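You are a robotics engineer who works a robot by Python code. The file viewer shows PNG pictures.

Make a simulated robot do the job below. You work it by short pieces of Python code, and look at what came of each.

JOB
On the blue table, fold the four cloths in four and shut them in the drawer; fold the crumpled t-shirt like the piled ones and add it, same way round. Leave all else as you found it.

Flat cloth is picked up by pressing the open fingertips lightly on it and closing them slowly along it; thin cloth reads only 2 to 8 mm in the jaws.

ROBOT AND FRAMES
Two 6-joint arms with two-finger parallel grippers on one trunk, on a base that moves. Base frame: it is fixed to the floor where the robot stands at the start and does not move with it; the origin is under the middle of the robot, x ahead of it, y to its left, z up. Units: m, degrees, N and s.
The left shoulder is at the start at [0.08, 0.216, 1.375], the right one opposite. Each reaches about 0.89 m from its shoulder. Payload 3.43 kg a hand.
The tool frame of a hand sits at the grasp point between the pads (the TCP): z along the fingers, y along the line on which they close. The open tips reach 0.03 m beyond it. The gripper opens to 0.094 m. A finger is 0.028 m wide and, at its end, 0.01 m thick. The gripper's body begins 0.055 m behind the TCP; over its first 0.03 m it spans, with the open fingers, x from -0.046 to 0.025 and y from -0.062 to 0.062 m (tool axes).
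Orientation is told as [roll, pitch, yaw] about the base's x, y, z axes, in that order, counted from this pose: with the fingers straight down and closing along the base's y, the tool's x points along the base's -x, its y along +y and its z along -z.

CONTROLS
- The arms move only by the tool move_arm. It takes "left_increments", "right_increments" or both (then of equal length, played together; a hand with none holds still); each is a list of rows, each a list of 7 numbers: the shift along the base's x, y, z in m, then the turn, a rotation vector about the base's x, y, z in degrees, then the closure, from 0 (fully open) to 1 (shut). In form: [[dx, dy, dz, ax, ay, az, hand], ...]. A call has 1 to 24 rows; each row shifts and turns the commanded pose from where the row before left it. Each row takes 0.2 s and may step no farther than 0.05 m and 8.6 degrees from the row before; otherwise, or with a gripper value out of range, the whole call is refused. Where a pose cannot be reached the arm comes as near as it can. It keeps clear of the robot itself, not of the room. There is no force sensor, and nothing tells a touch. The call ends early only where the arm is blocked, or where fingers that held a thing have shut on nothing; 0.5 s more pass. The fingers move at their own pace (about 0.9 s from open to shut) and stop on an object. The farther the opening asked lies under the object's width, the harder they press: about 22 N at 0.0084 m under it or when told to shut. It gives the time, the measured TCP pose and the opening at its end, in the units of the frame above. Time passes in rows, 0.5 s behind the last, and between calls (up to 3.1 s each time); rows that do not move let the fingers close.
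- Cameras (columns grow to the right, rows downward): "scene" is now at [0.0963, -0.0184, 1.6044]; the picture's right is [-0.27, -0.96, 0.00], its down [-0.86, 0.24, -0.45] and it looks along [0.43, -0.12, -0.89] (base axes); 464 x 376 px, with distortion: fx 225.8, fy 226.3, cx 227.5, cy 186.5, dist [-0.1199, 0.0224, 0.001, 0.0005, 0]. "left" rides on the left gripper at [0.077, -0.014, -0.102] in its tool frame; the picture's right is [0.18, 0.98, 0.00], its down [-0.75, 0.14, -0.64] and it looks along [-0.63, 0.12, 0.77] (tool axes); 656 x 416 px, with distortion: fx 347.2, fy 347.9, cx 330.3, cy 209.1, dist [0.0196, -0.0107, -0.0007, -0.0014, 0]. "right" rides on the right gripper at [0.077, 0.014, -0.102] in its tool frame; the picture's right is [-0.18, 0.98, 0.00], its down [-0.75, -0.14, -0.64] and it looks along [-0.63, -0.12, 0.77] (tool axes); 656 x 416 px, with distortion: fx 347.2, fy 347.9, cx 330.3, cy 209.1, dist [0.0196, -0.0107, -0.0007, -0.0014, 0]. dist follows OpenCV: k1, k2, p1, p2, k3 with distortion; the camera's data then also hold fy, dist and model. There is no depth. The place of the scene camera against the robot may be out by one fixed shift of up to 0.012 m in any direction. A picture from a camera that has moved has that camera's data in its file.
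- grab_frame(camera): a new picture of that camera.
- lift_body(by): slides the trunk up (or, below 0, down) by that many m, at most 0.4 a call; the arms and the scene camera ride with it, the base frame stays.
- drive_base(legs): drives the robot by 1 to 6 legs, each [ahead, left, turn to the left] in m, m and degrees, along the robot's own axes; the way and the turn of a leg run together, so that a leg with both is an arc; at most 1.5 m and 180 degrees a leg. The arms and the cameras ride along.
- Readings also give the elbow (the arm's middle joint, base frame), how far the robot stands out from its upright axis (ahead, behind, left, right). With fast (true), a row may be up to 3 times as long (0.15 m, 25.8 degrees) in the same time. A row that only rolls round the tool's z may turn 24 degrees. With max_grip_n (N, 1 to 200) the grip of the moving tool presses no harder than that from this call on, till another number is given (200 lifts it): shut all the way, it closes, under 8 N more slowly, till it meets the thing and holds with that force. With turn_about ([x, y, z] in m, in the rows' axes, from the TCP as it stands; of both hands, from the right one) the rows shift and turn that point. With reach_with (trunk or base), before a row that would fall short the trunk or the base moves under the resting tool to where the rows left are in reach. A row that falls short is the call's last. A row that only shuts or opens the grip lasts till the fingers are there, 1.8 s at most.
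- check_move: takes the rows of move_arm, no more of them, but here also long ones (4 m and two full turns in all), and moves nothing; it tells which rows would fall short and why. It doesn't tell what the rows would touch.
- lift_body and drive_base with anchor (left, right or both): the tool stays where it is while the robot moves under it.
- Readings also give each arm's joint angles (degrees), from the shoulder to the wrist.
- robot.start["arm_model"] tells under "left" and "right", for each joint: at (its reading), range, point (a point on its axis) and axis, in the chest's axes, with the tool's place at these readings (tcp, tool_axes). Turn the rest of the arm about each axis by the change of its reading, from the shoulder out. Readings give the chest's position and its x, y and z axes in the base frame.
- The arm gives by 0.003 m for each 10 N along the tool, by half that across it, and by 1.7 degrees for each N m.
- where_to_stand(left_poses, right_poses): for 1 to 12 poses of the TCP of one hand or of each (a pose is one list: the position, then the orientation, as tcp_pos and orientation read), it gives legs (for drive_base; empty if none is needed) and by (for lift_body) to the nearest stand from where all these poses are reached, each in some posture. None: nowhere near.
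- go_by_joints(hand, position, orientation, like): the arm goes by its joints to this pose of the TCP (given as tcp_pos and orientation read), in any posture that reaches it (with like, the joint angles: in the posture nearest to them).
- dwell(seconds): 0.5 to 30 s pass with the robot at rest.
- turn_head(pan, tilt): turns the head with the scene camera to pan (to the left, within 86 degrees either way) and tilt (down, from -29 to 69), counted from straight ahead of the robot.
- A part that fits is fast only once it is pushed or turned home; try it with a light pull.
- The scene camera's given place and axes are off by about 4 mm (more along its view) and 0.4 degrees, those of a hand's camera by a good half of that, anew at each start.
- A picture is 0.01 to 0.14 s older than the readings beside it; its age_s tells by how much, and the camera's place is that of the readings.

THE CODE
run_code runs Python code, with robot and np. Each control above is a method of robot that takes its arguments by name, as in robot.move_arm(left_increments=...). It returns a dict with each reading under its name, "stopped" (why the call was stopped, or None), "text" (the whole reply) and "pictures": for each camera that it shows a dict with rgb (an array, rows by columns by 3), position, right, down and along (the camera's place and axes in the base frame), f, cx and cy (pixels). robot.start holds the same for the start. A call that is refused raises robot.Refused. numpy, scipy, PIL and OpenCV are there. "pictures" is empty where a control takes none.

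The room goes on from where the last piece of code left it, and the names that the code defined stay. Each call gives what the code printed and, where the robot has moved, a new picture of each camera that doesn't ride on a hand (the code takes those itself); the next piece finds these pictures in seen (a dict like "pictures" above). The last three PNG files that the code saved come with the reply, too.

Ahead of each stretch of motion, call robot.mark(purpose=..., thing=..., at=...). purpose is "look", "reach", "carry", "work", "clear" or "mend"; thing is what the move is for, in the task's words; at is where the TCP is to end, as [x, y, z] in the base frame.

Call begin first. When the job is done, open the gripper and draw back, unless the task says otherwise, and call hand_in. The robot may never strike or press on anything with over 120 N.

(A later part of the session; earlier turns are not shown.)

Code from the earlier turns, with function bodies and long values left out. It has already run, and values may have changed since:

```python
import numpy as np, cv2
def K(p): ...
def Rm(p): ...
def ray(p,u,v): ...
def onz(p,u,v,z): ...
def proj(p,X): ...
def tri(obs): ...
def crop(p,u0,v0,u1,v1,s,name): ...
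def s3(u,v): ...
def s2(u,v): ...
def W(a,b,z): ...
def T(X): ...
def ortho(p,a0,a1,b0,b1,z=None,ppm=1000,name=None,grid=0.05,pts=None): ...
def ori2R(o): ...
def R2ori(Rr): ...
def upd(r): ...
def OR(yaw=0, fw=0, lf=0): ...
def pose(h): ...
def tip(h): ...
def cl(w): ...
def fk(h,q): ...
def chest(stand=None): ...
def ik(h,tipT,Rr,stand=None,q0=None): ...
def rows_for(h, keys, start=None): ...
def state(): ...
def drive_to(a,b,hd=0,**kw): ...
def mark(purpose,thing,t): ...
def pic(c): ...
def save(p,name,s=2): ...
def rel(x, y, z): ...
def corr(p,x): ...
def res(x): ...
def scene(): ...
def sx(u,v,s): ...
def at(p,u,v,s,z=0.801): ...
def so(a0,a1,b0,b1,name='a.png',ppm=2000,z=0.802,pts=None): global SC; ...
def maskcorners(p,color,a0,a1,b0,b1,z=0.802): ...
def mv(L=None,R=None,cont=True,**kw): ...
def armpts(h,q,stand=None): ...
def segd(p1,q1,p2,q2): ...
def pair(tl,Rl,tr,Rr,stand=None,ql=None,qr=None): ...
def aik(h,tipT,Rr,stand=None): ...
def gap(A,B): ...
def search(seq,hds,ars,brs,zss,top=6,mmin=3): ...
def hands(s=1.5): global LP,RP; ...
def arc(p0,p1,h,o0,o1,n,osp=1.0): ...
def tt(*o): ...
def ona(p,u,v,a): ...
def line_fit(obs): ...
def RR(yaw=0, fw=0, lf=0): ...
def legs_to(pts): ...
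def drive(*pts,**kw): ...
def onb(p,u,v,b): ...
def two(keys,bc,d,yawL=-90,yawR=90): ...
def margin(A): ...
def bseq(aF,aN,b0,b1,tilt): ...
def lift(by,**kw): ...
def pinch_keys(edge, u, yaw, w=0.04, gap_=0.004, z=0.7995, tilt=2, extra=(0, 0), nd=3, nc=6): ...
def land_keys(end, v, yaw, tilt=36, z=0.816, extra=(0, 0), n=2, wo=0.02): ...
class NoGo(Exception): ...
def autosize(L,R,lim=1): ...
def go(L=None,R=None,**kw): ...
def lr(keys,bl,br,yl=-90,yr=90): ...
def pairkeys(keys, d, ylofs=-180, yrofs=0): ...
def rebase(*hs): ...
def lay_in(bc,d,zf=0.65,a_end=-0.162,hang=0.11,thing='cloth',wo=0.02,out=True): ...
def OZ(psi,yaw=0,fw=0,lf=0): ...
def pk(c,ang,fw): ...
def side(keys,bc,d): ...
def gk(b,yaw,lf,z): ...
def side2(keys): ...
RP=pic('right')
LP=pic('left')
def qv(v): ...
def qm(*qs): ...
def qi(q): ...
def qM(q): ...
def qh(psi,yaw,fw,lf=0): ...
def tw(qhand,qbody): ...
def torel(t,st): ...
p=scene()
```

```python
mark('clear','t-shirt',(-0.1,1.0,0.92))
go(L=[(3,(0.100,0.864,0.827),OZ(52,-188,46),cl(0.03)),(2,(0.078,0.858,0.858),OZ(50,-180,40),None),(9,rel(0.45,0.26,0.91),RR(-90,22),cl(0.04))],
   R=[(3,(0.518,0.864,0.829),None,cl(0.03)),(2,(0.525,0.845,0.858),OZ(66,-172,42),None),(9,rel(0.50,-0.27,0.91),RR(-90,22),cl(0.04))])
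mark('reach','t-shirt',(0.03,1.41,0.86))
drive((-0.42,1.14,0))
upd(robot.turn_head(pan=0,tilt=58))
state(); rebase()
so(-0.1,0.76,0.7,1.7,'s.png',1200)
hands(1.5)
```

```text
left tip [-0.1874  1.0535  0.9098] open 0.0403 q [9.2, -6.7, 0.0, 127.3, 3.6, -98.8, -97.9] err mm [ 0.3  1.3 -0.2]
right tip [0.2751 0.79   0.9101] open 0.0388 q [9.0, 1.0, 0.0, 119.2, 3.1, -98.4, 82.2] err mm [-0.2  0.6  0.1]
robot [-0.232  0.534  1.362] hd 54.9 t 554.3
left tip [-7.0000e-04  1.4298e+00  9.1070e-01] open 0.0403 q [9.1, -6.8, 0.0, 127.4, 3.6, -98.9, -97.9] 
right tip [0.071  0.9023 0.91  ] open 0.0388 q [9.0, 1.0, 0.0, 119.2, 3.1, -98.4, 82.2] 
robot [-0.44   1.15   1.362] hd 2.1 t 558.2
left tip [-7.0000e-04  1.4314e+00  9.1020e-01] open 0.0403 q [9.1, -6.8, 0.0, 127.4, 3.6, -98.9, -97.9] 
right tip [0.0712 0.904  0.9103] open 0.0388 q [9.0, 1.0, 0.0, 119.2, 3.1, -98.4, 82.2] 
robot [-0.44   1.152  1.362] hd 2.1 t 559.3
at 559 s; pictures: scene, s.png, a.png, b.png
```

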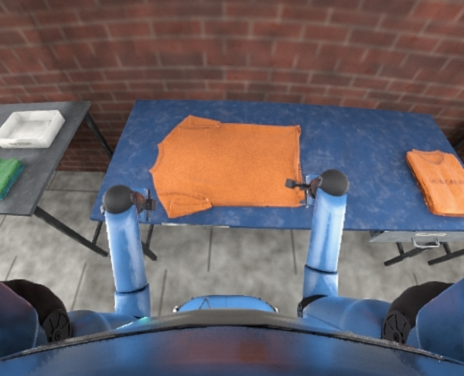

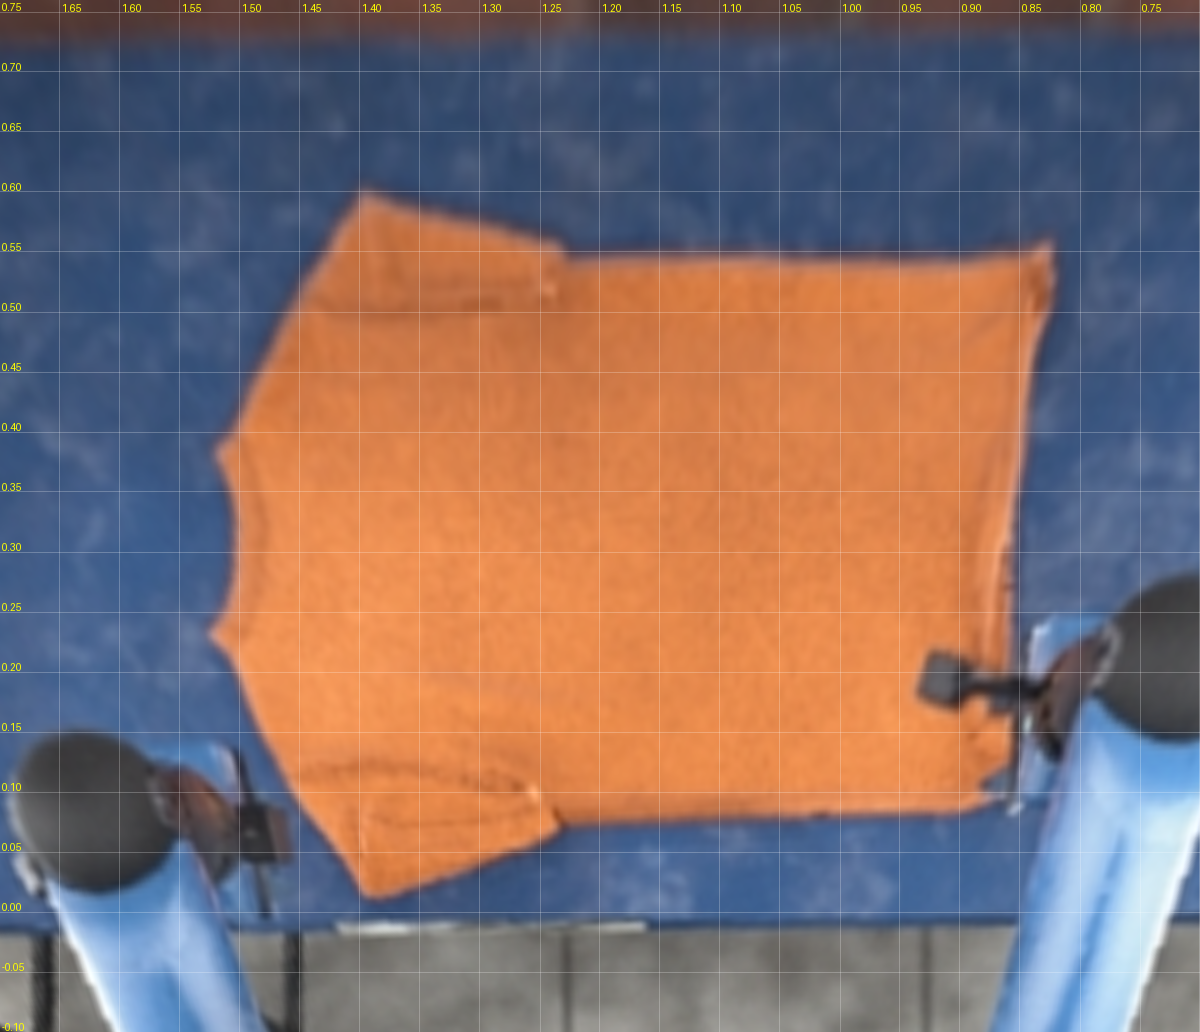

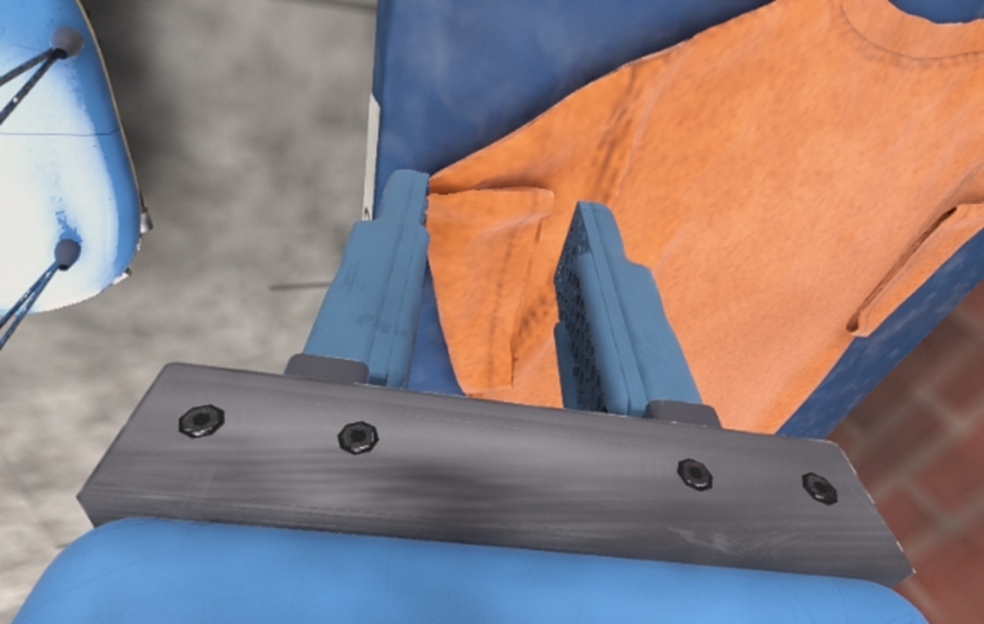

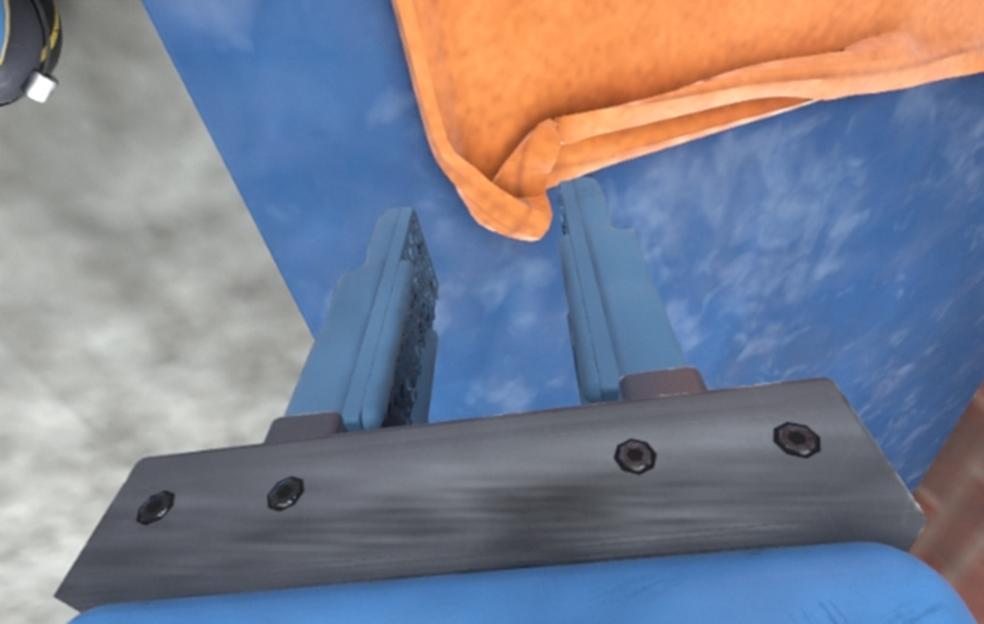

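```python
RP0,LP0=RP,LP
for nm,u,v in [('flap corner',552,195),('flap top edge',490,188),('hem mid',528,280),('hem low',512,387),('fold tip',428,180),('fold mid',440,300)]: print('L',nm,np.round(at(LP,u,v,1.5,0.807),3))
for nm,u,v,z in [('curl top',555,120,0.82),('curl out',535,240,0.81),('seam',440,160,0.805),('seam',397,10,0.805),('hem',560,180,0.803),('hem',810,102,0.803)]: print('R',nm,np.round(at(RP,u,v,1.5,z),3))
mark('reach','t-shirt',(0.068,1.378,0.805))
go(L=[(4,(0.066,1.378,0.842),OR(-90,2,0),cl(0.034))],R=[(4,(0.105,0.878,0.852),OR(-90,2,0),cl(0.05))])
hands(2)
```

```text
L flap corner [0.086 1.386 0.807]
L flap top edge [0.048 1.39  0.807]
L hem mid [0.088 1.328 0.807]
L hem low [0.104 1.227 0.807]
L fold tip [0.014 1.393 0.807]
L fold mid [0.033 1.318 0.807]
R curl top [0.136 0.894 0.82 ]
R curl out [0.123 0.829 0.81 ]
R seam [0.083 0.886 0.805]
R seam [0.079 0.948 0.805]
R hem [0.144 0.855 0.803]
R hem [0.312 0.852 0.803]
left tip [0.0659 1.3779 0.8417] open 0.0339 q [-1.5, 12.4, 0.0, 95.2, 0.0, -105.8, -90.9] err mm [ 0.1 -0.1 -0.3]
right tip [0.1041 0.8771 0.8515] open 0.0508 q [10.3, 16.5, 0.0, 91.3, 0.1, -105.9, 82.2] err mm [-0.8 -0.8 -0.5]
robot [-0.44   1.152  1.362] hd 2.1 t 561.7
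at 562 s; pictures: scene, a.png, b.png
```

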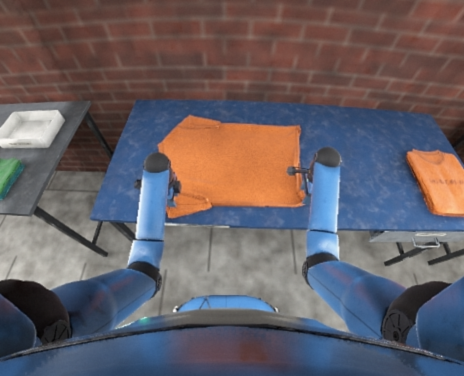

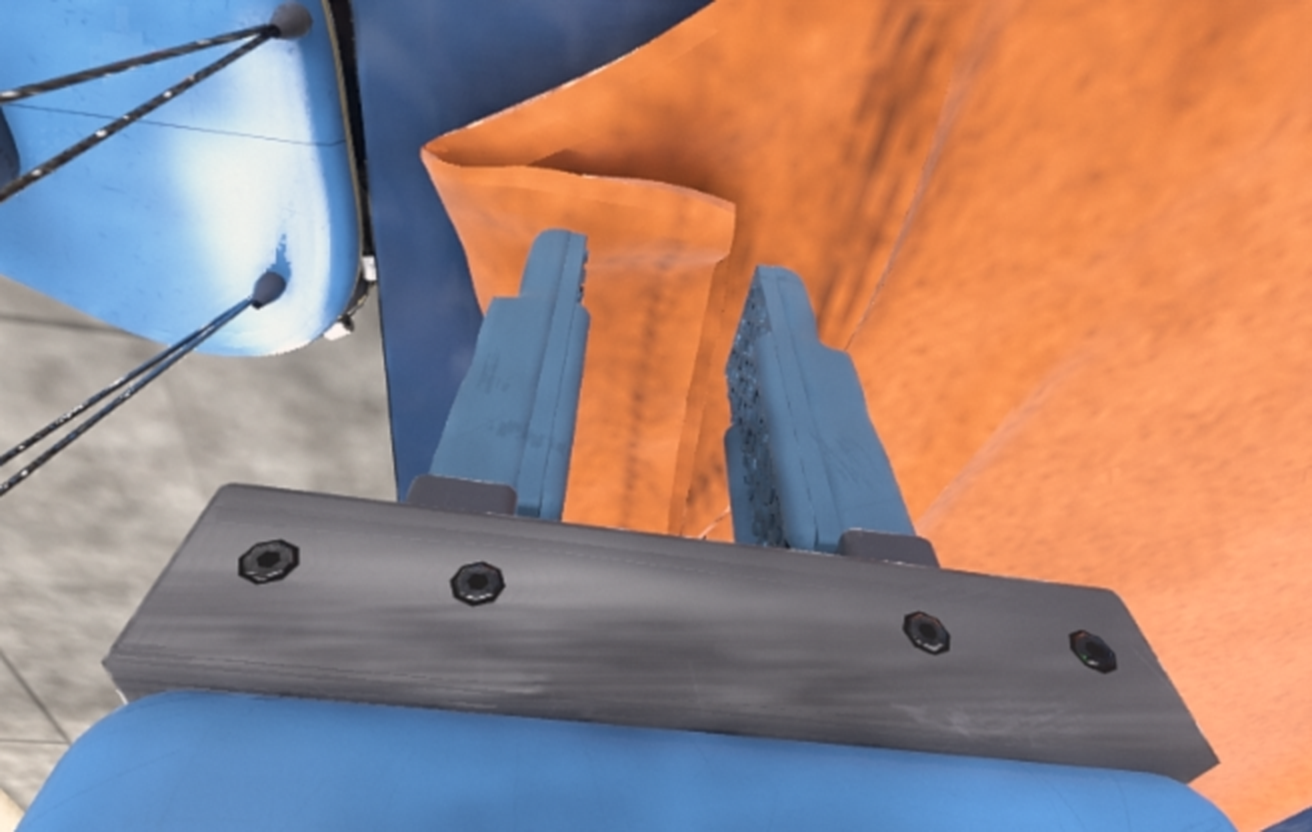

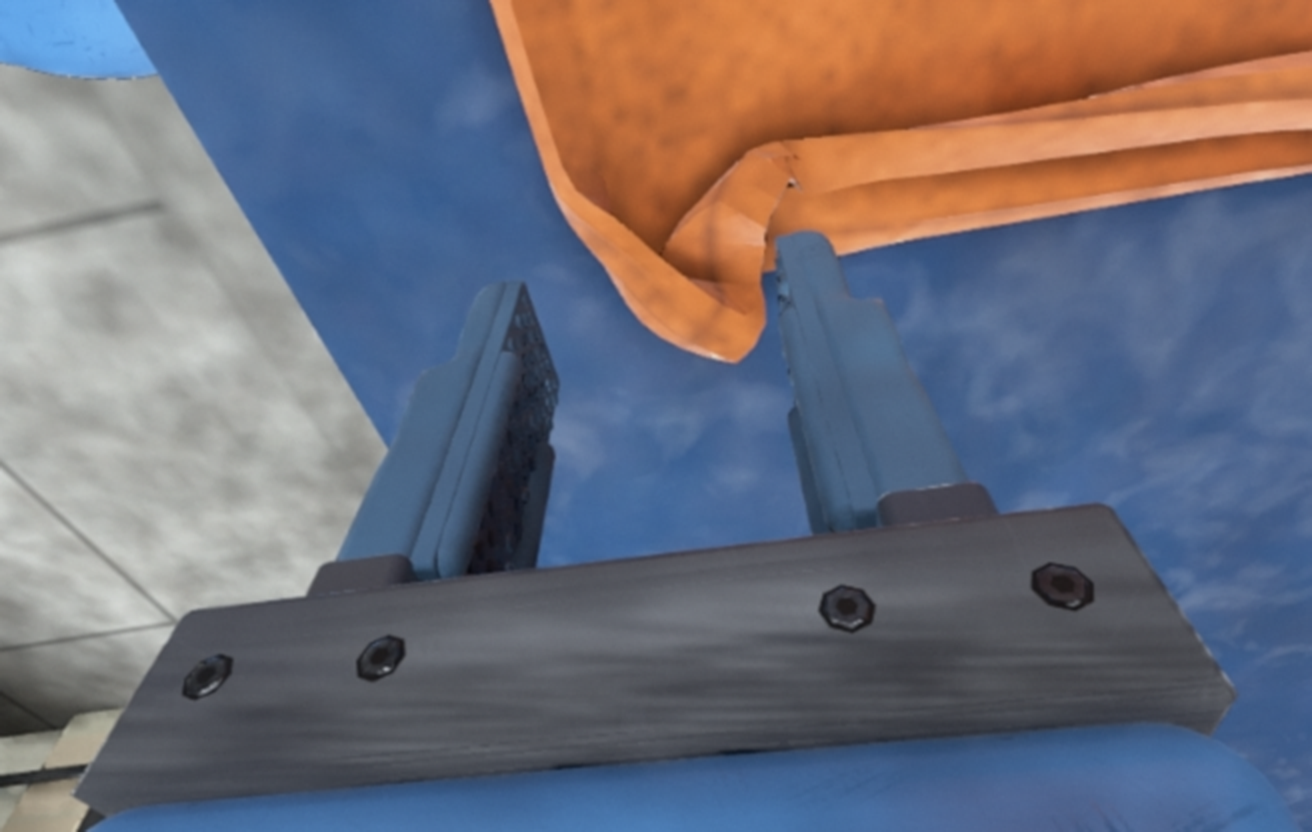

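```python
print('flap corner'); tt((LP0,553,192,1.5),(LP,735,204,2))
print('flap ridge'); tt((LP0,553,211,1.5),(LP,728,257,2))
print('fold tip'); tt((LP0,428,180,1.5),(LP,421,152,2))
print('outer tip'); tt((RP0,536,240,1.5),(RP,738,362,2))
print('curl top'); tt((RP0,553,120,1.5),(RP,785,144,2))
print('curl gap'); tt((RP0,562,143,1.5),(RP,793,184,2))
print('curl inner'); tt((RP0,494,180,1.5),(RP,664,252,2))
print('seam bend'); tt((RP0,437,158,1.5),(RP,556,198,2))
for u,v in [(590,176),(700,330),(672,500),(480,310)]: print(np.round(at(LP,u,v,2,0.807),3))
crop(LP,190,50,410,280,5,'a.png')
```

```text
flap corner
[0.0819 1.3915 0.813 ] [array([-0.,  0.]), array([-0.,  0.])]
flap ridge
[0.0828 1.3812 0.8173] [array([-0.4,  1.6]), array([ 0.9, -2.5])]
fold tip
[0.0108 1.3954 0.8168] [array([-0.7,  3.9]), array([ 1.4, -6.2])]
outer tip
[0.1199 0.8358 0.8202] [array([0., 0.]), array([-0. , -0.1])]
curl top
[0.1391 0.8913 0.8116] [array([-0.1, -0.5]), array([0. , 0.7])]
curl gap
[0.1393 0.8831 0.8188] [array([-0.3, -1.7]), array([0.2, 2.4])]
curl inner
[0.1049 0.871  0.8129] [array([0.3, 0.8]), array([-0.2, -1.1])]
seam bend
[0.0804 0.8892 0.8101] [array([-0. , -0.1]), array([0. , 0.1])]
[0.047 1.39  0.807]
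[0.083 1.352 0.807]
[0.088 1.282 0.807]
[0.022 1.348 0.807]
at 562 s; pictures: a.png
```

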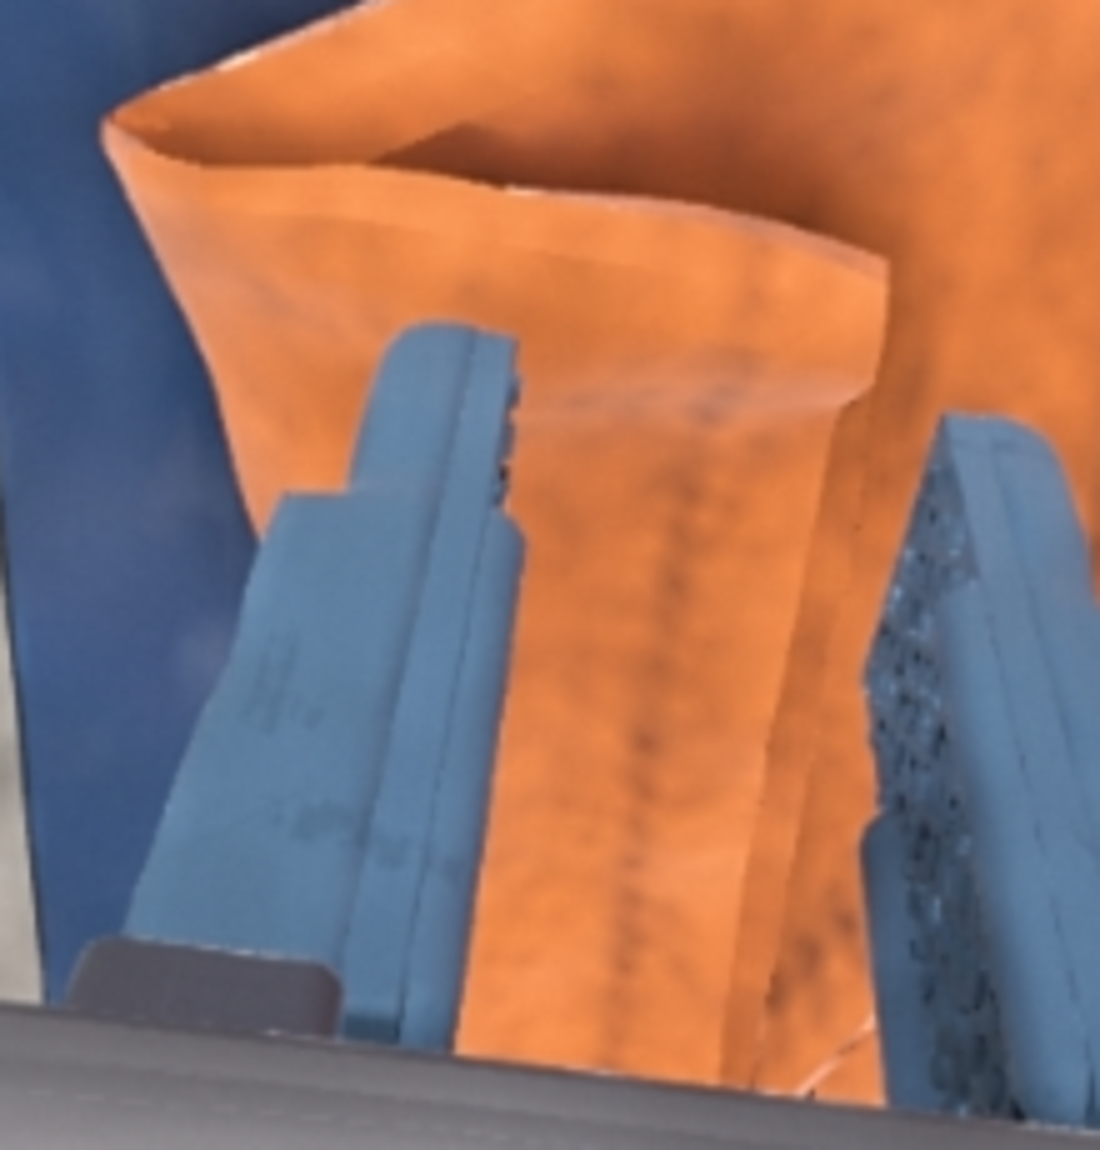

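```python
go(L=[(7,(0.067,1.380,0.818),OR(0,0,0),cl(0.036)),(2,(0.067,1.380,0.8068),None,None),(6,(0.067,1.381,0.8064),None,1.0),(3,(0.085,1.378,0.85),OR(0,8,0),None)],
   R=[(7,(0.111,0.850,0.828),OR(-90,0,0),cl(0.046)),(2,(0.111,0.850,0.8065),None,None),(6,(0.112,0.850,0.806),None,1.0),(3,(0.122,0.848,0.835),OR(-90,0,0),None)])
hands(2)
so(-0.1,0.76,0.7,1.7,'s.png',1200)
```

```text
left tip [0.0846 1.3781 0.8492] open 0.0028 q [-1.4, 11.6, 0.0, 97.3, 0.1, -101.0, -0.9] err mm [-0.3  0.1 -0.8]
right tip [0.1202 0.8475 0.8348] open 0.0038 q [13.5, 20.6, 0.0, 82.1, -0.1, -102.7, 79.0] err mm [-1.8 -0.4 -0.2]
robot [-0.44   1.152  1.362] hd 2.1 t 572.9
at 573 s; pictures: scene, a.png, b.png, s.png
```

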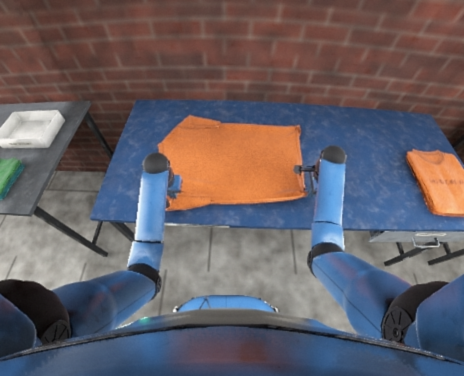

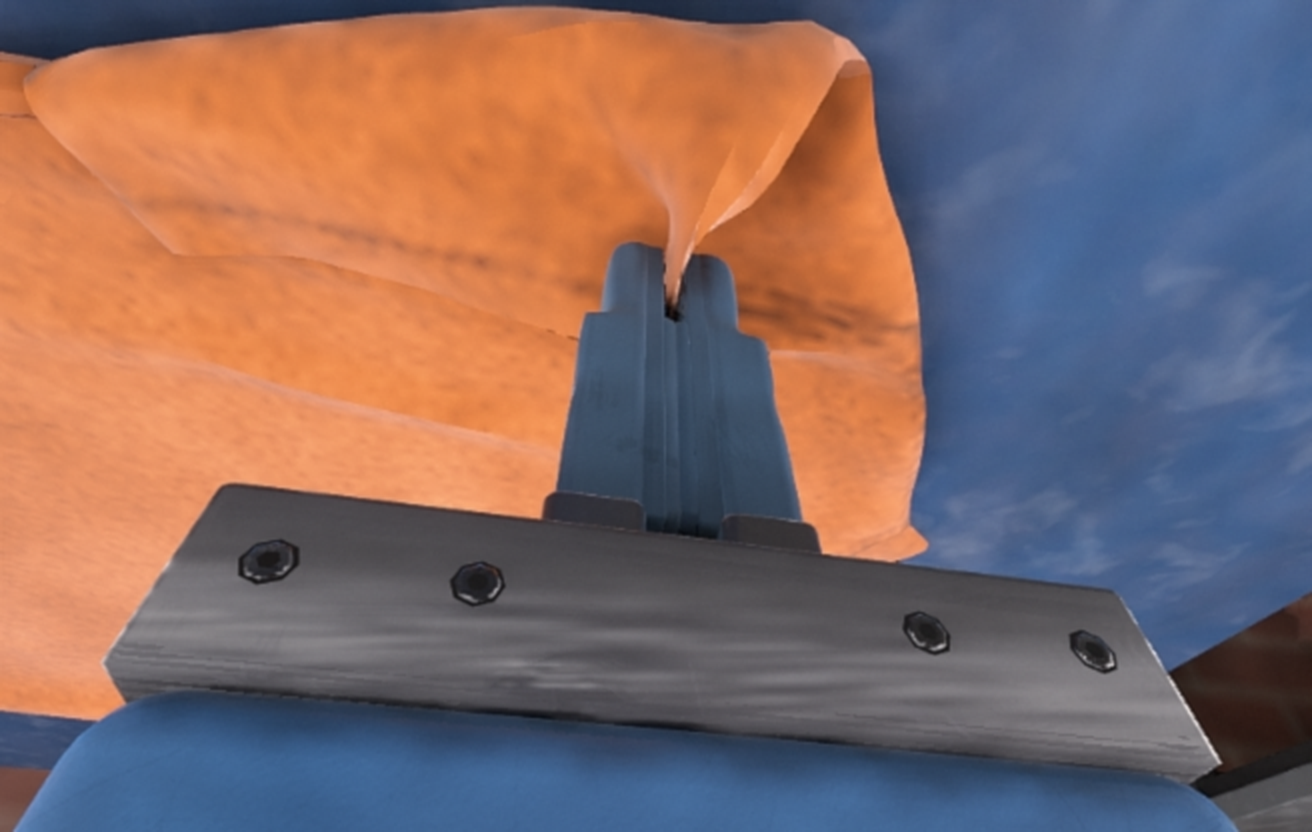

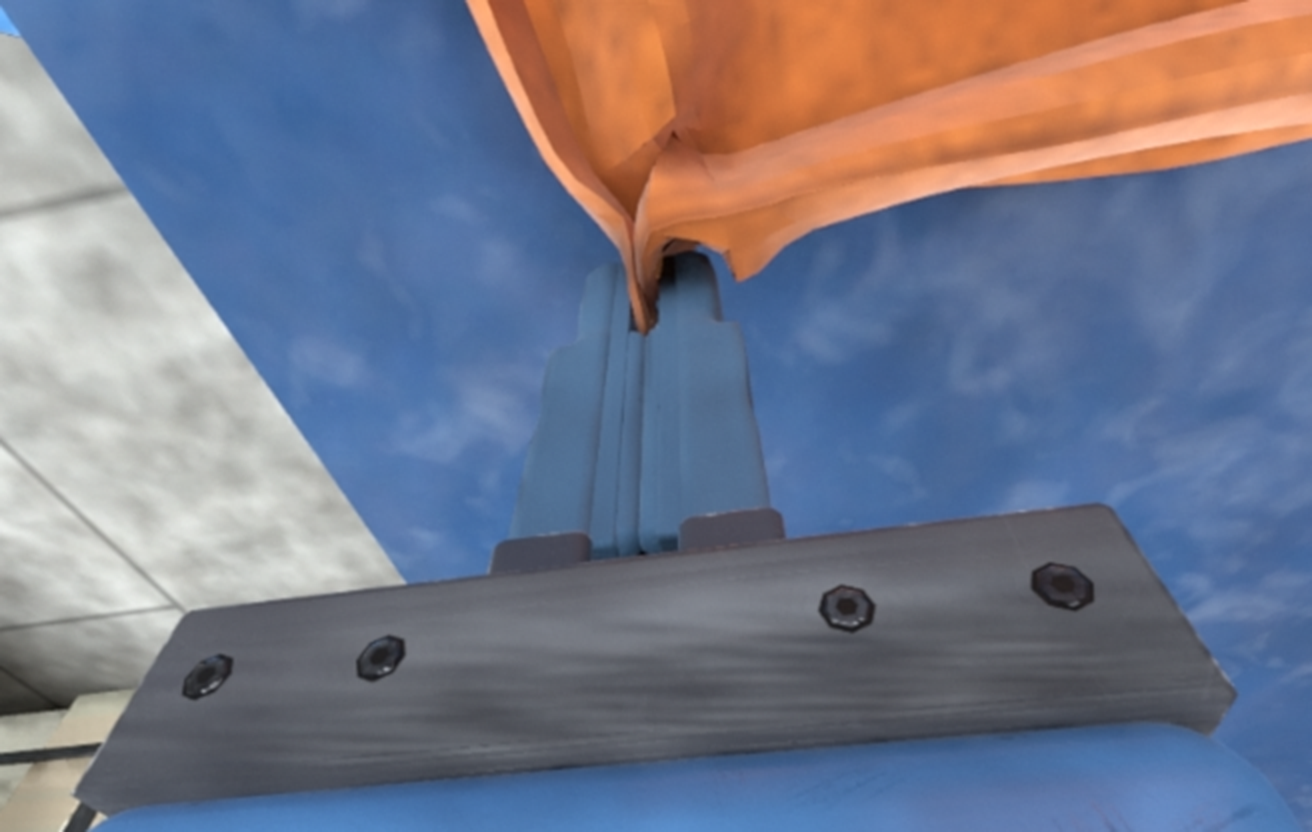

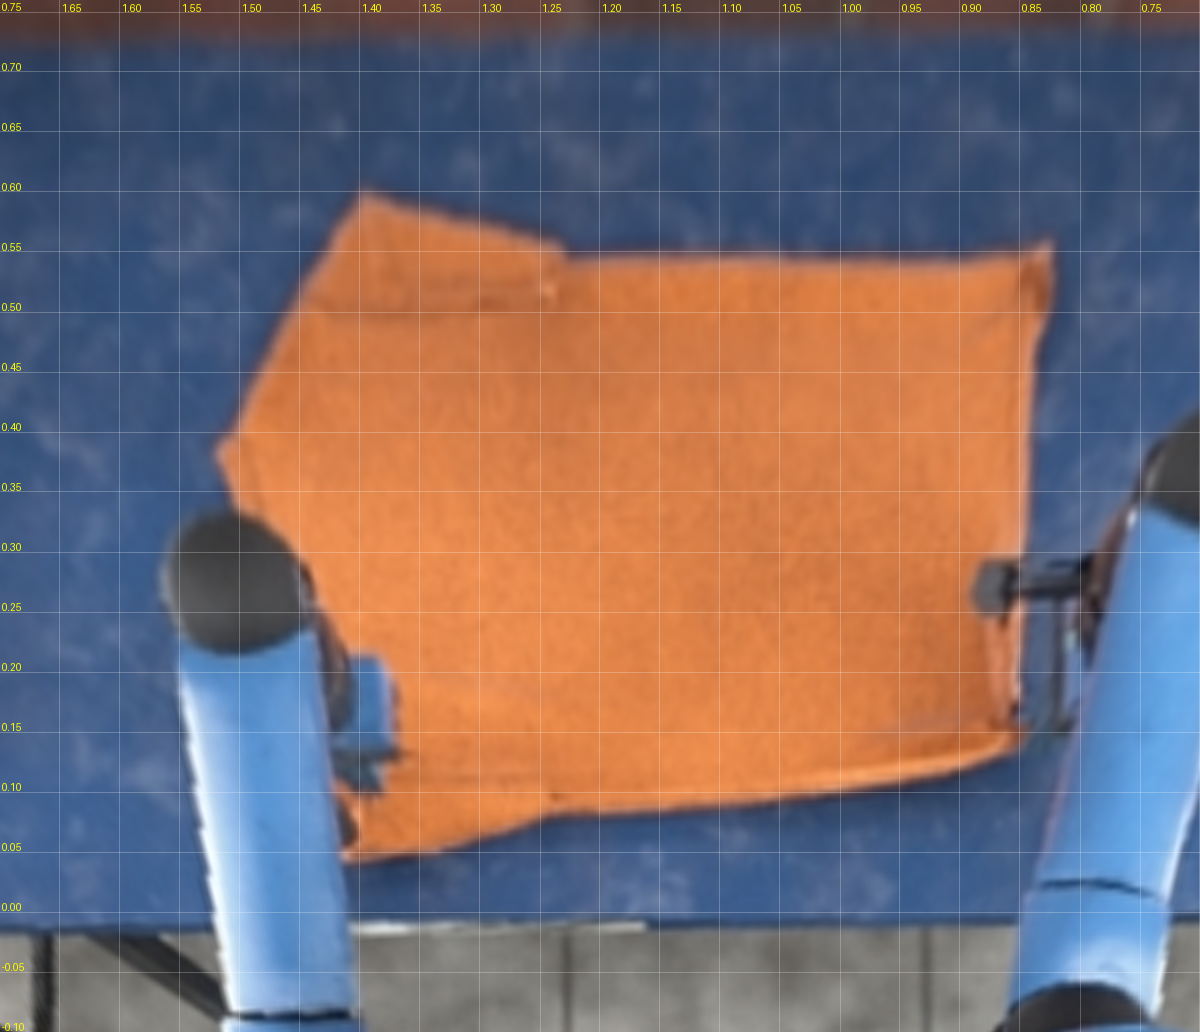

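```python
mark('work','t-shirt',(0.36,1.35,0.818))
go(L=[(3,(0.14,1.368,0.905),OR(0,20,0),None)],R=[(3,(0.132,0.848,0.85),OR(-90,0,0),None)],quiet=True)
drive((-0.36,1.152,1.0))
state(); rebase()
go(L=[(3,(0.30,1.357,0.885),OR(0,28,0),None),(3,(0.345,1.353,0.84),OR(0,32,0),None)],R=[(3,(0.222,0.848,0.845),OR(-90,0,0),None),(3,(0.236,0.848,0.828),OR(-90,-4,0),None)])
hands(1.5)
so(-0.1,0.76,0.7,1.7,'s.png',1200)
```

```text
left tip [0.2221 1.354  0.9045] open 0.0028 q [-2.8, 14.4, 0.0, 101.3, -0.2, -95.8, 0.3] 
right tip [0.2035 0.8341 0.8507] open 0.0038 q [13.2, 22.6, 0.0, 81.8, -0.1, -104.3, 79.3] 
robot [-0.362  1.15   1.362] hd 1.7 t 576.8
left tip [0.2221 1.354  0.9045] open 0.0028 q [-2.8, 14.4, 0.0, 101.3, -0.2, -95.8, 0.3] 
right tip [0.2035 0.8341 0.8507] open 0.0038 q [13.2, 22.6, 0.0, 81.8, -0.1, -104.3, 79.3] 
robot [-0.362  1.15   1.362] hd 1.7 t 576.8
left tip [0.346  1.3526 0.8396] open 0.0028 q [-2.8, 25.1, 0.0, 69.8, -0.9, -62.8, 1.7] err mm [ 1.  -0.4 -0.4]
right tip [0.2375 0.8478 0.8274] open 0.0038 q [10.8, 30.6, 0.0, 64.8, -0.5, -99.3, 80.6] err mm [ 1.4 -0.4 -0.6]
robot [-0.36   1.149  1.362] hd 1.7 t 578.7
at 579 s; pictures: scene, a.png, b.png, s.png
```

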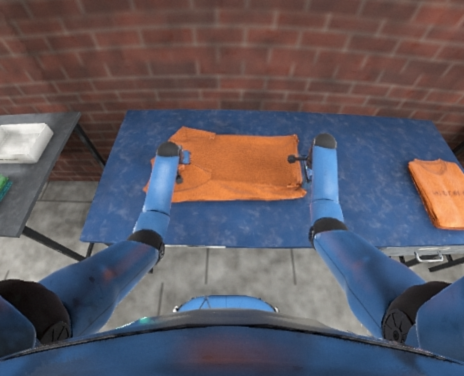

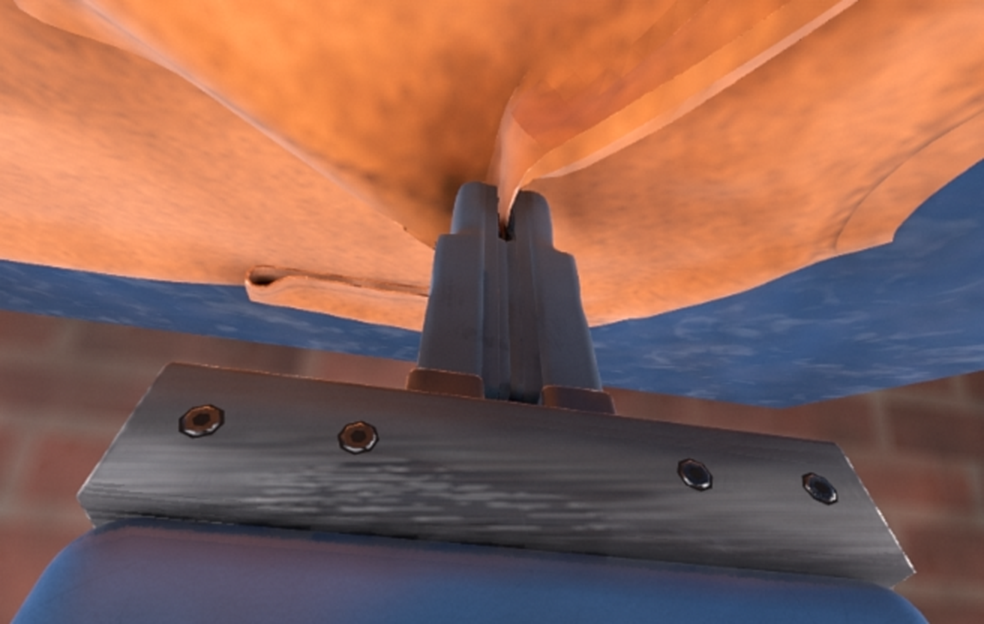

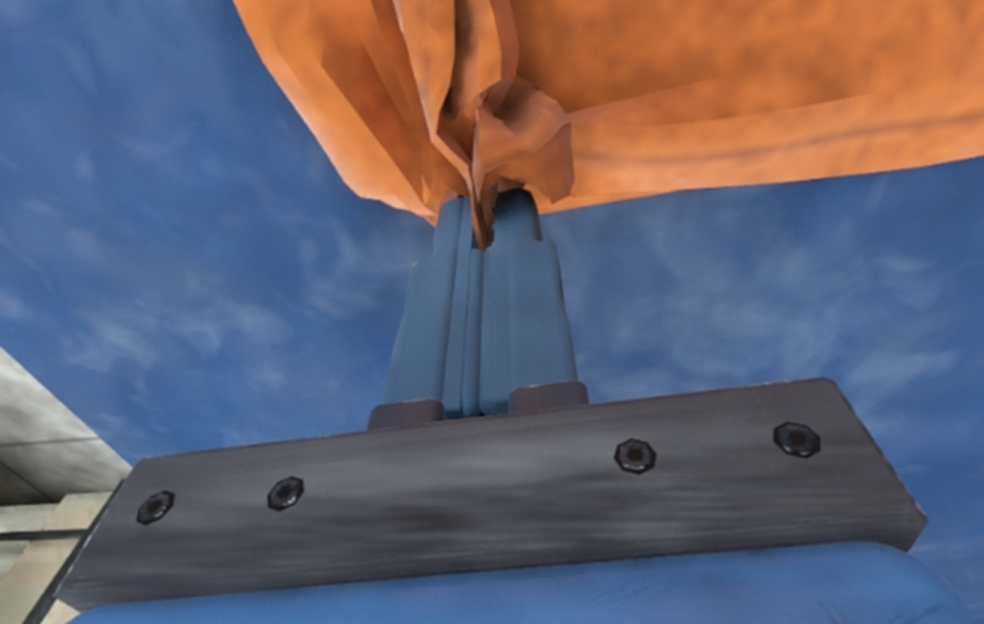

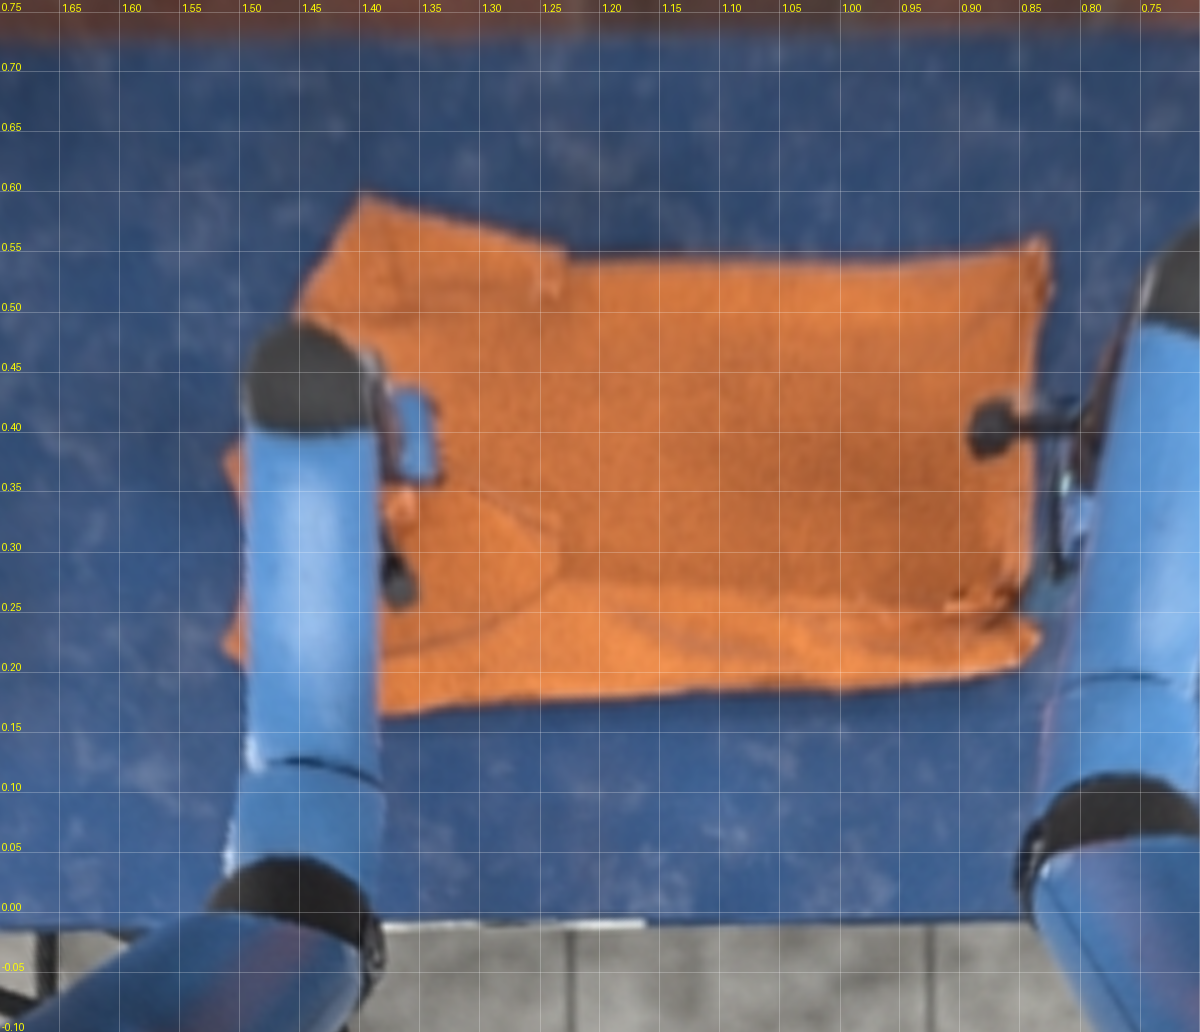

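```python
go(L=[(3,(0.364,1.352,0.817),OR(0,33,0),None)],R=[(3,(0.230,0.846,0.814),OR(-90,-4,0),None)],quiet=True)
mark('clear','t-shirt',(0.36,1.36,0.88))
go(L=[(3,(0.365,1.352,0.818),None,cl(0.026)),(3,(0.372,1.358,0.85),OR(0,33,0),None),(2,(0.355,1.375,0.885),OR(0,30,0),cl(0.036))],
   R=[(3,(0.232,0.846,0.816),None,cl(0.026)),(3,(0.246,0.842,0.85),OR(-90,0,0),None),(2,(0.31,0.842,0.885),OR(-80,20,0),cl(0.04))])
mark('reach','t-shirt',(0.53,1.385,0.86))
drive((-0.19,1.13,0))
state(); rebase()
hands(1.5)
so(-0.1,0.76,0.7,1.7,'s.png',1200)
```

```text
left tip [0.3565 1.3742 0.884 ] open 0.0364 q [-0.4, 28.7, 0.0, 72.7, 0.6, -71.7, -1.0] err mm [ 1.7 -0.7 -0.9]
right tip [0.3117 0.8428 0.8842] open 0.0399 q [11.5, 27.4, 0.0, 77.9, 3.2, -85.9, 70.2] err mm [ 1.8  0.9 -0.8]
robot [-0.36   1.149  1.362] hd 1.7 t 586.2
left tip [0.5285 1.3313 0.885 ] open 0.0364 q [-0.4, 28.7, 0.0, 72.7, 0.6, -71.7, -1.0] 
right tip [0.4658 0.8012 0.8855] open 0.0399 q [11.6, 27.5, 0.0, 77.9, 3.3, -86.0, 70.2] 
robot [-0.196  1.13   1.362] hd -0.5 t 588.6
left tip [0.5285 1.3313 0.885 ] open 0.0364 q [-0.4, 28.7, 0.0, 72.7, 0.6, -71.7, -1.0] 
right tip [0.4658 0.8012 0.8855] open 0.0399 q [11.6, 27.5, 0.0, 77.9, 3.3, -86.0, 70.2] 
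robot [-0.196  1.13   1.362] hd -0.5 t 588.6
at 589 s; pictures: scene, a.png, b.png, s.png
```

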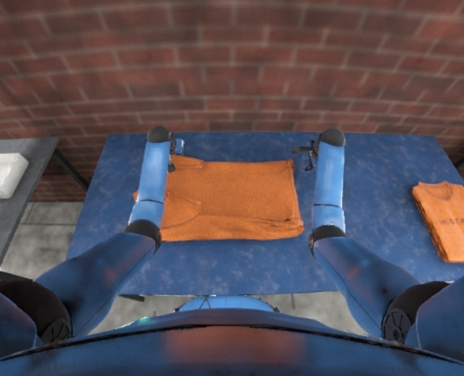

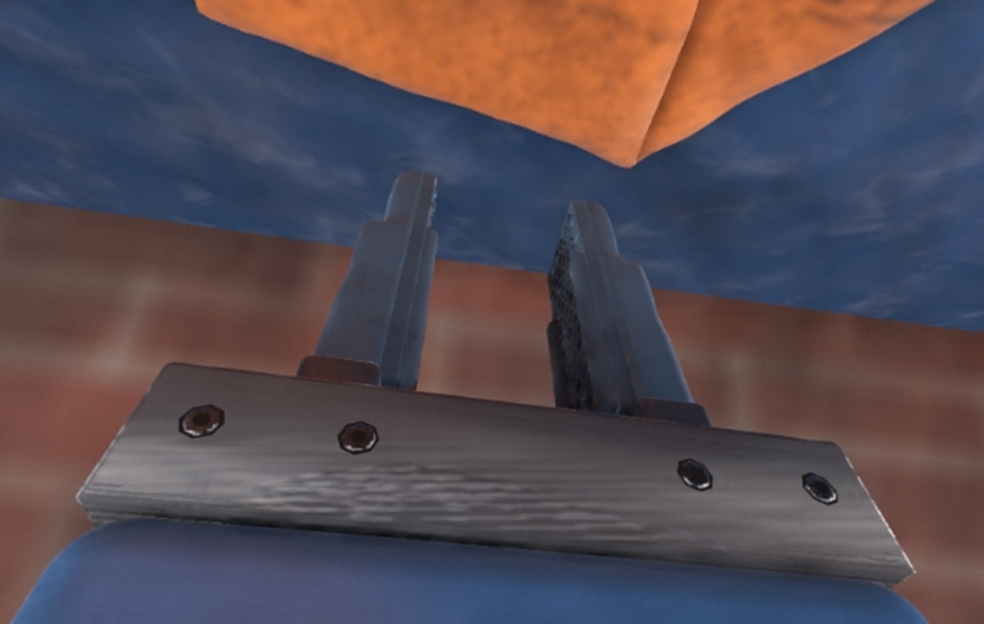

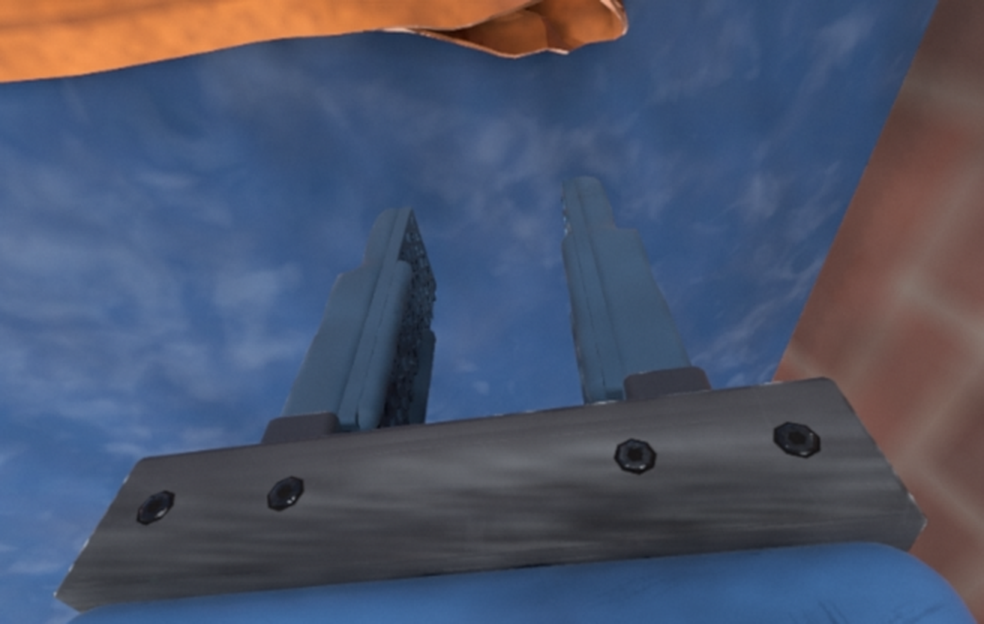

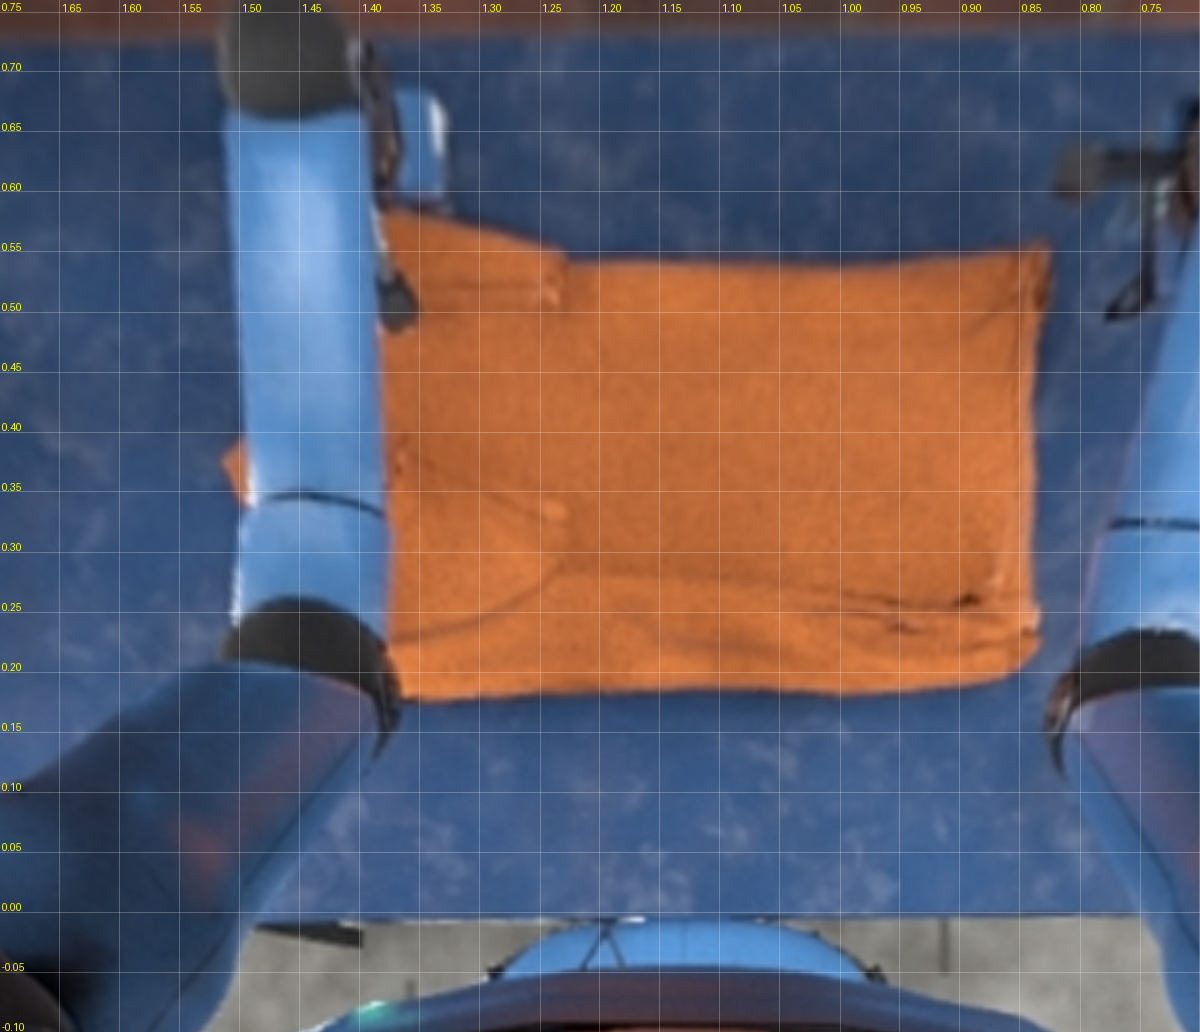

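```python
r0=tuple(np.round(T(np.array(robot.start['chest']['position'] if False else [0,0,0])),3)) if False else None
for zt in (1.30,1.26,1.22,1.19):
    st=(-0.196,1.13,zt,-0.5); out=[]
    for h,t,R in [('right',(0.535,0.85,0.803),OR(-90,0,0)),('right',(0.535,0.85,0.803),OR(-90,5,0)),('left',(0.53,1.37,0.807),OR(0,8,0)),('left',(0.40,1.36,0.92),OR(0,25,0)),('left',(0.26,1.35,0.82),OR(0,10,0)),('right',(0.36,0.85,0.817),OR(-90,35,0))]:
        A=aik(h,t,R,stand=st); out.append(None if A is None else (round(margin(A)),np.round(T(A['el'])[[0,2]],2).tolist()))
    print(zt,out)
for u,v,z in [(632,167,0.808),(697,3,0.808),(197,8,0.808)]: print(np.round(at(LP,u,v,1.5,z),3))
for u,v,z in [(627,25,0.81),(565,52,0.81),(515,57,0.81),(400,32,0.805)]: print(np.round(at(RP,u,v,1.5,z),3))
```

```text
1.3 [None, None, (20, [0.18, 1.09]), (12, [0.03, 0.97]), (7, [-0.08, 0.94]), (37, [-0.08, 0.94])]
1.26 [None, (12, [0.2, 1.09]), (27, [0.18, 1.04]), (5, [0.05, 0.93]), (0, [-0.06, 0.9]), (32, [-0.07, 0.9])]
1.22 [(3, [0.22, 1.09]), (22, [0.2, 1.04]), (20, [0.18, 1.01]), (-1, [0.07, 0.91]), (-8, [-0.04, 0.86]), (25, [-0.05, 0.86])]
1.19 [(13, [0.22, 1.05]), (19, [0.2, 1.01]), (16, [0.18, 0.98]), (-6, [0.09, 0.89]), (-13, [-0.02, 0.84]), (20, [-0.04, 0.83])]
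[0.589 1.396 0.808]
[0.507 1.385 0.808]
[0.543 1.221 0.808]
[0.55  0.831 0.81 ]
[0.523 0.824 0.81 ]
[0.502 0.825 0.81 ]
[0.461 0.838 0.805]
at 589 s; pictures: none, as the robot has not moved
```

```python
LP0,RP0=LP,RP
lift(-0.13,anchor='both'); rebase()
go(L=[(4,(0.505,1.376,0.85),OR(0,8,0),cl(0.036))],R=[(4,(0.528,0.85,0.848),OR(-90,6,0),cl(0.05))])
hands(2)
```

```text
left tip [0.5295 1.3312 0.8846] open 0.0364 q [-0.4, 34.3, 0.0, 87.2, 0.6, -91.7, -0.7] 
right tip [0.4668 0.8013 0.8851] open 0.0399 q [11.6, 34.2, 0.0, 90.8, 3.4, -105.5, 71.3] 
robot [-0.194  1.13   1.234] hd -0.5 t 591.2
left tip [0.5046 1.3765 0.8499] open 0.0364 q [3.8, 43.5, 0.0, 68.9, 0.5, -104.2, -2.9] err mm [-0.5  0.5 -0.1]
right tip [0.5277 0.8501 0.8481] open 0.05 q [5.3, 51.6, 0.0, 53.0, 0.8, -98.8, 84.2] err mm [-0.3 -0.   0.1]
robot [-0.194  1.13   1.234] hd -0.5 t 592.6
at 593 s; pictures: scene, a.png, b.png
```

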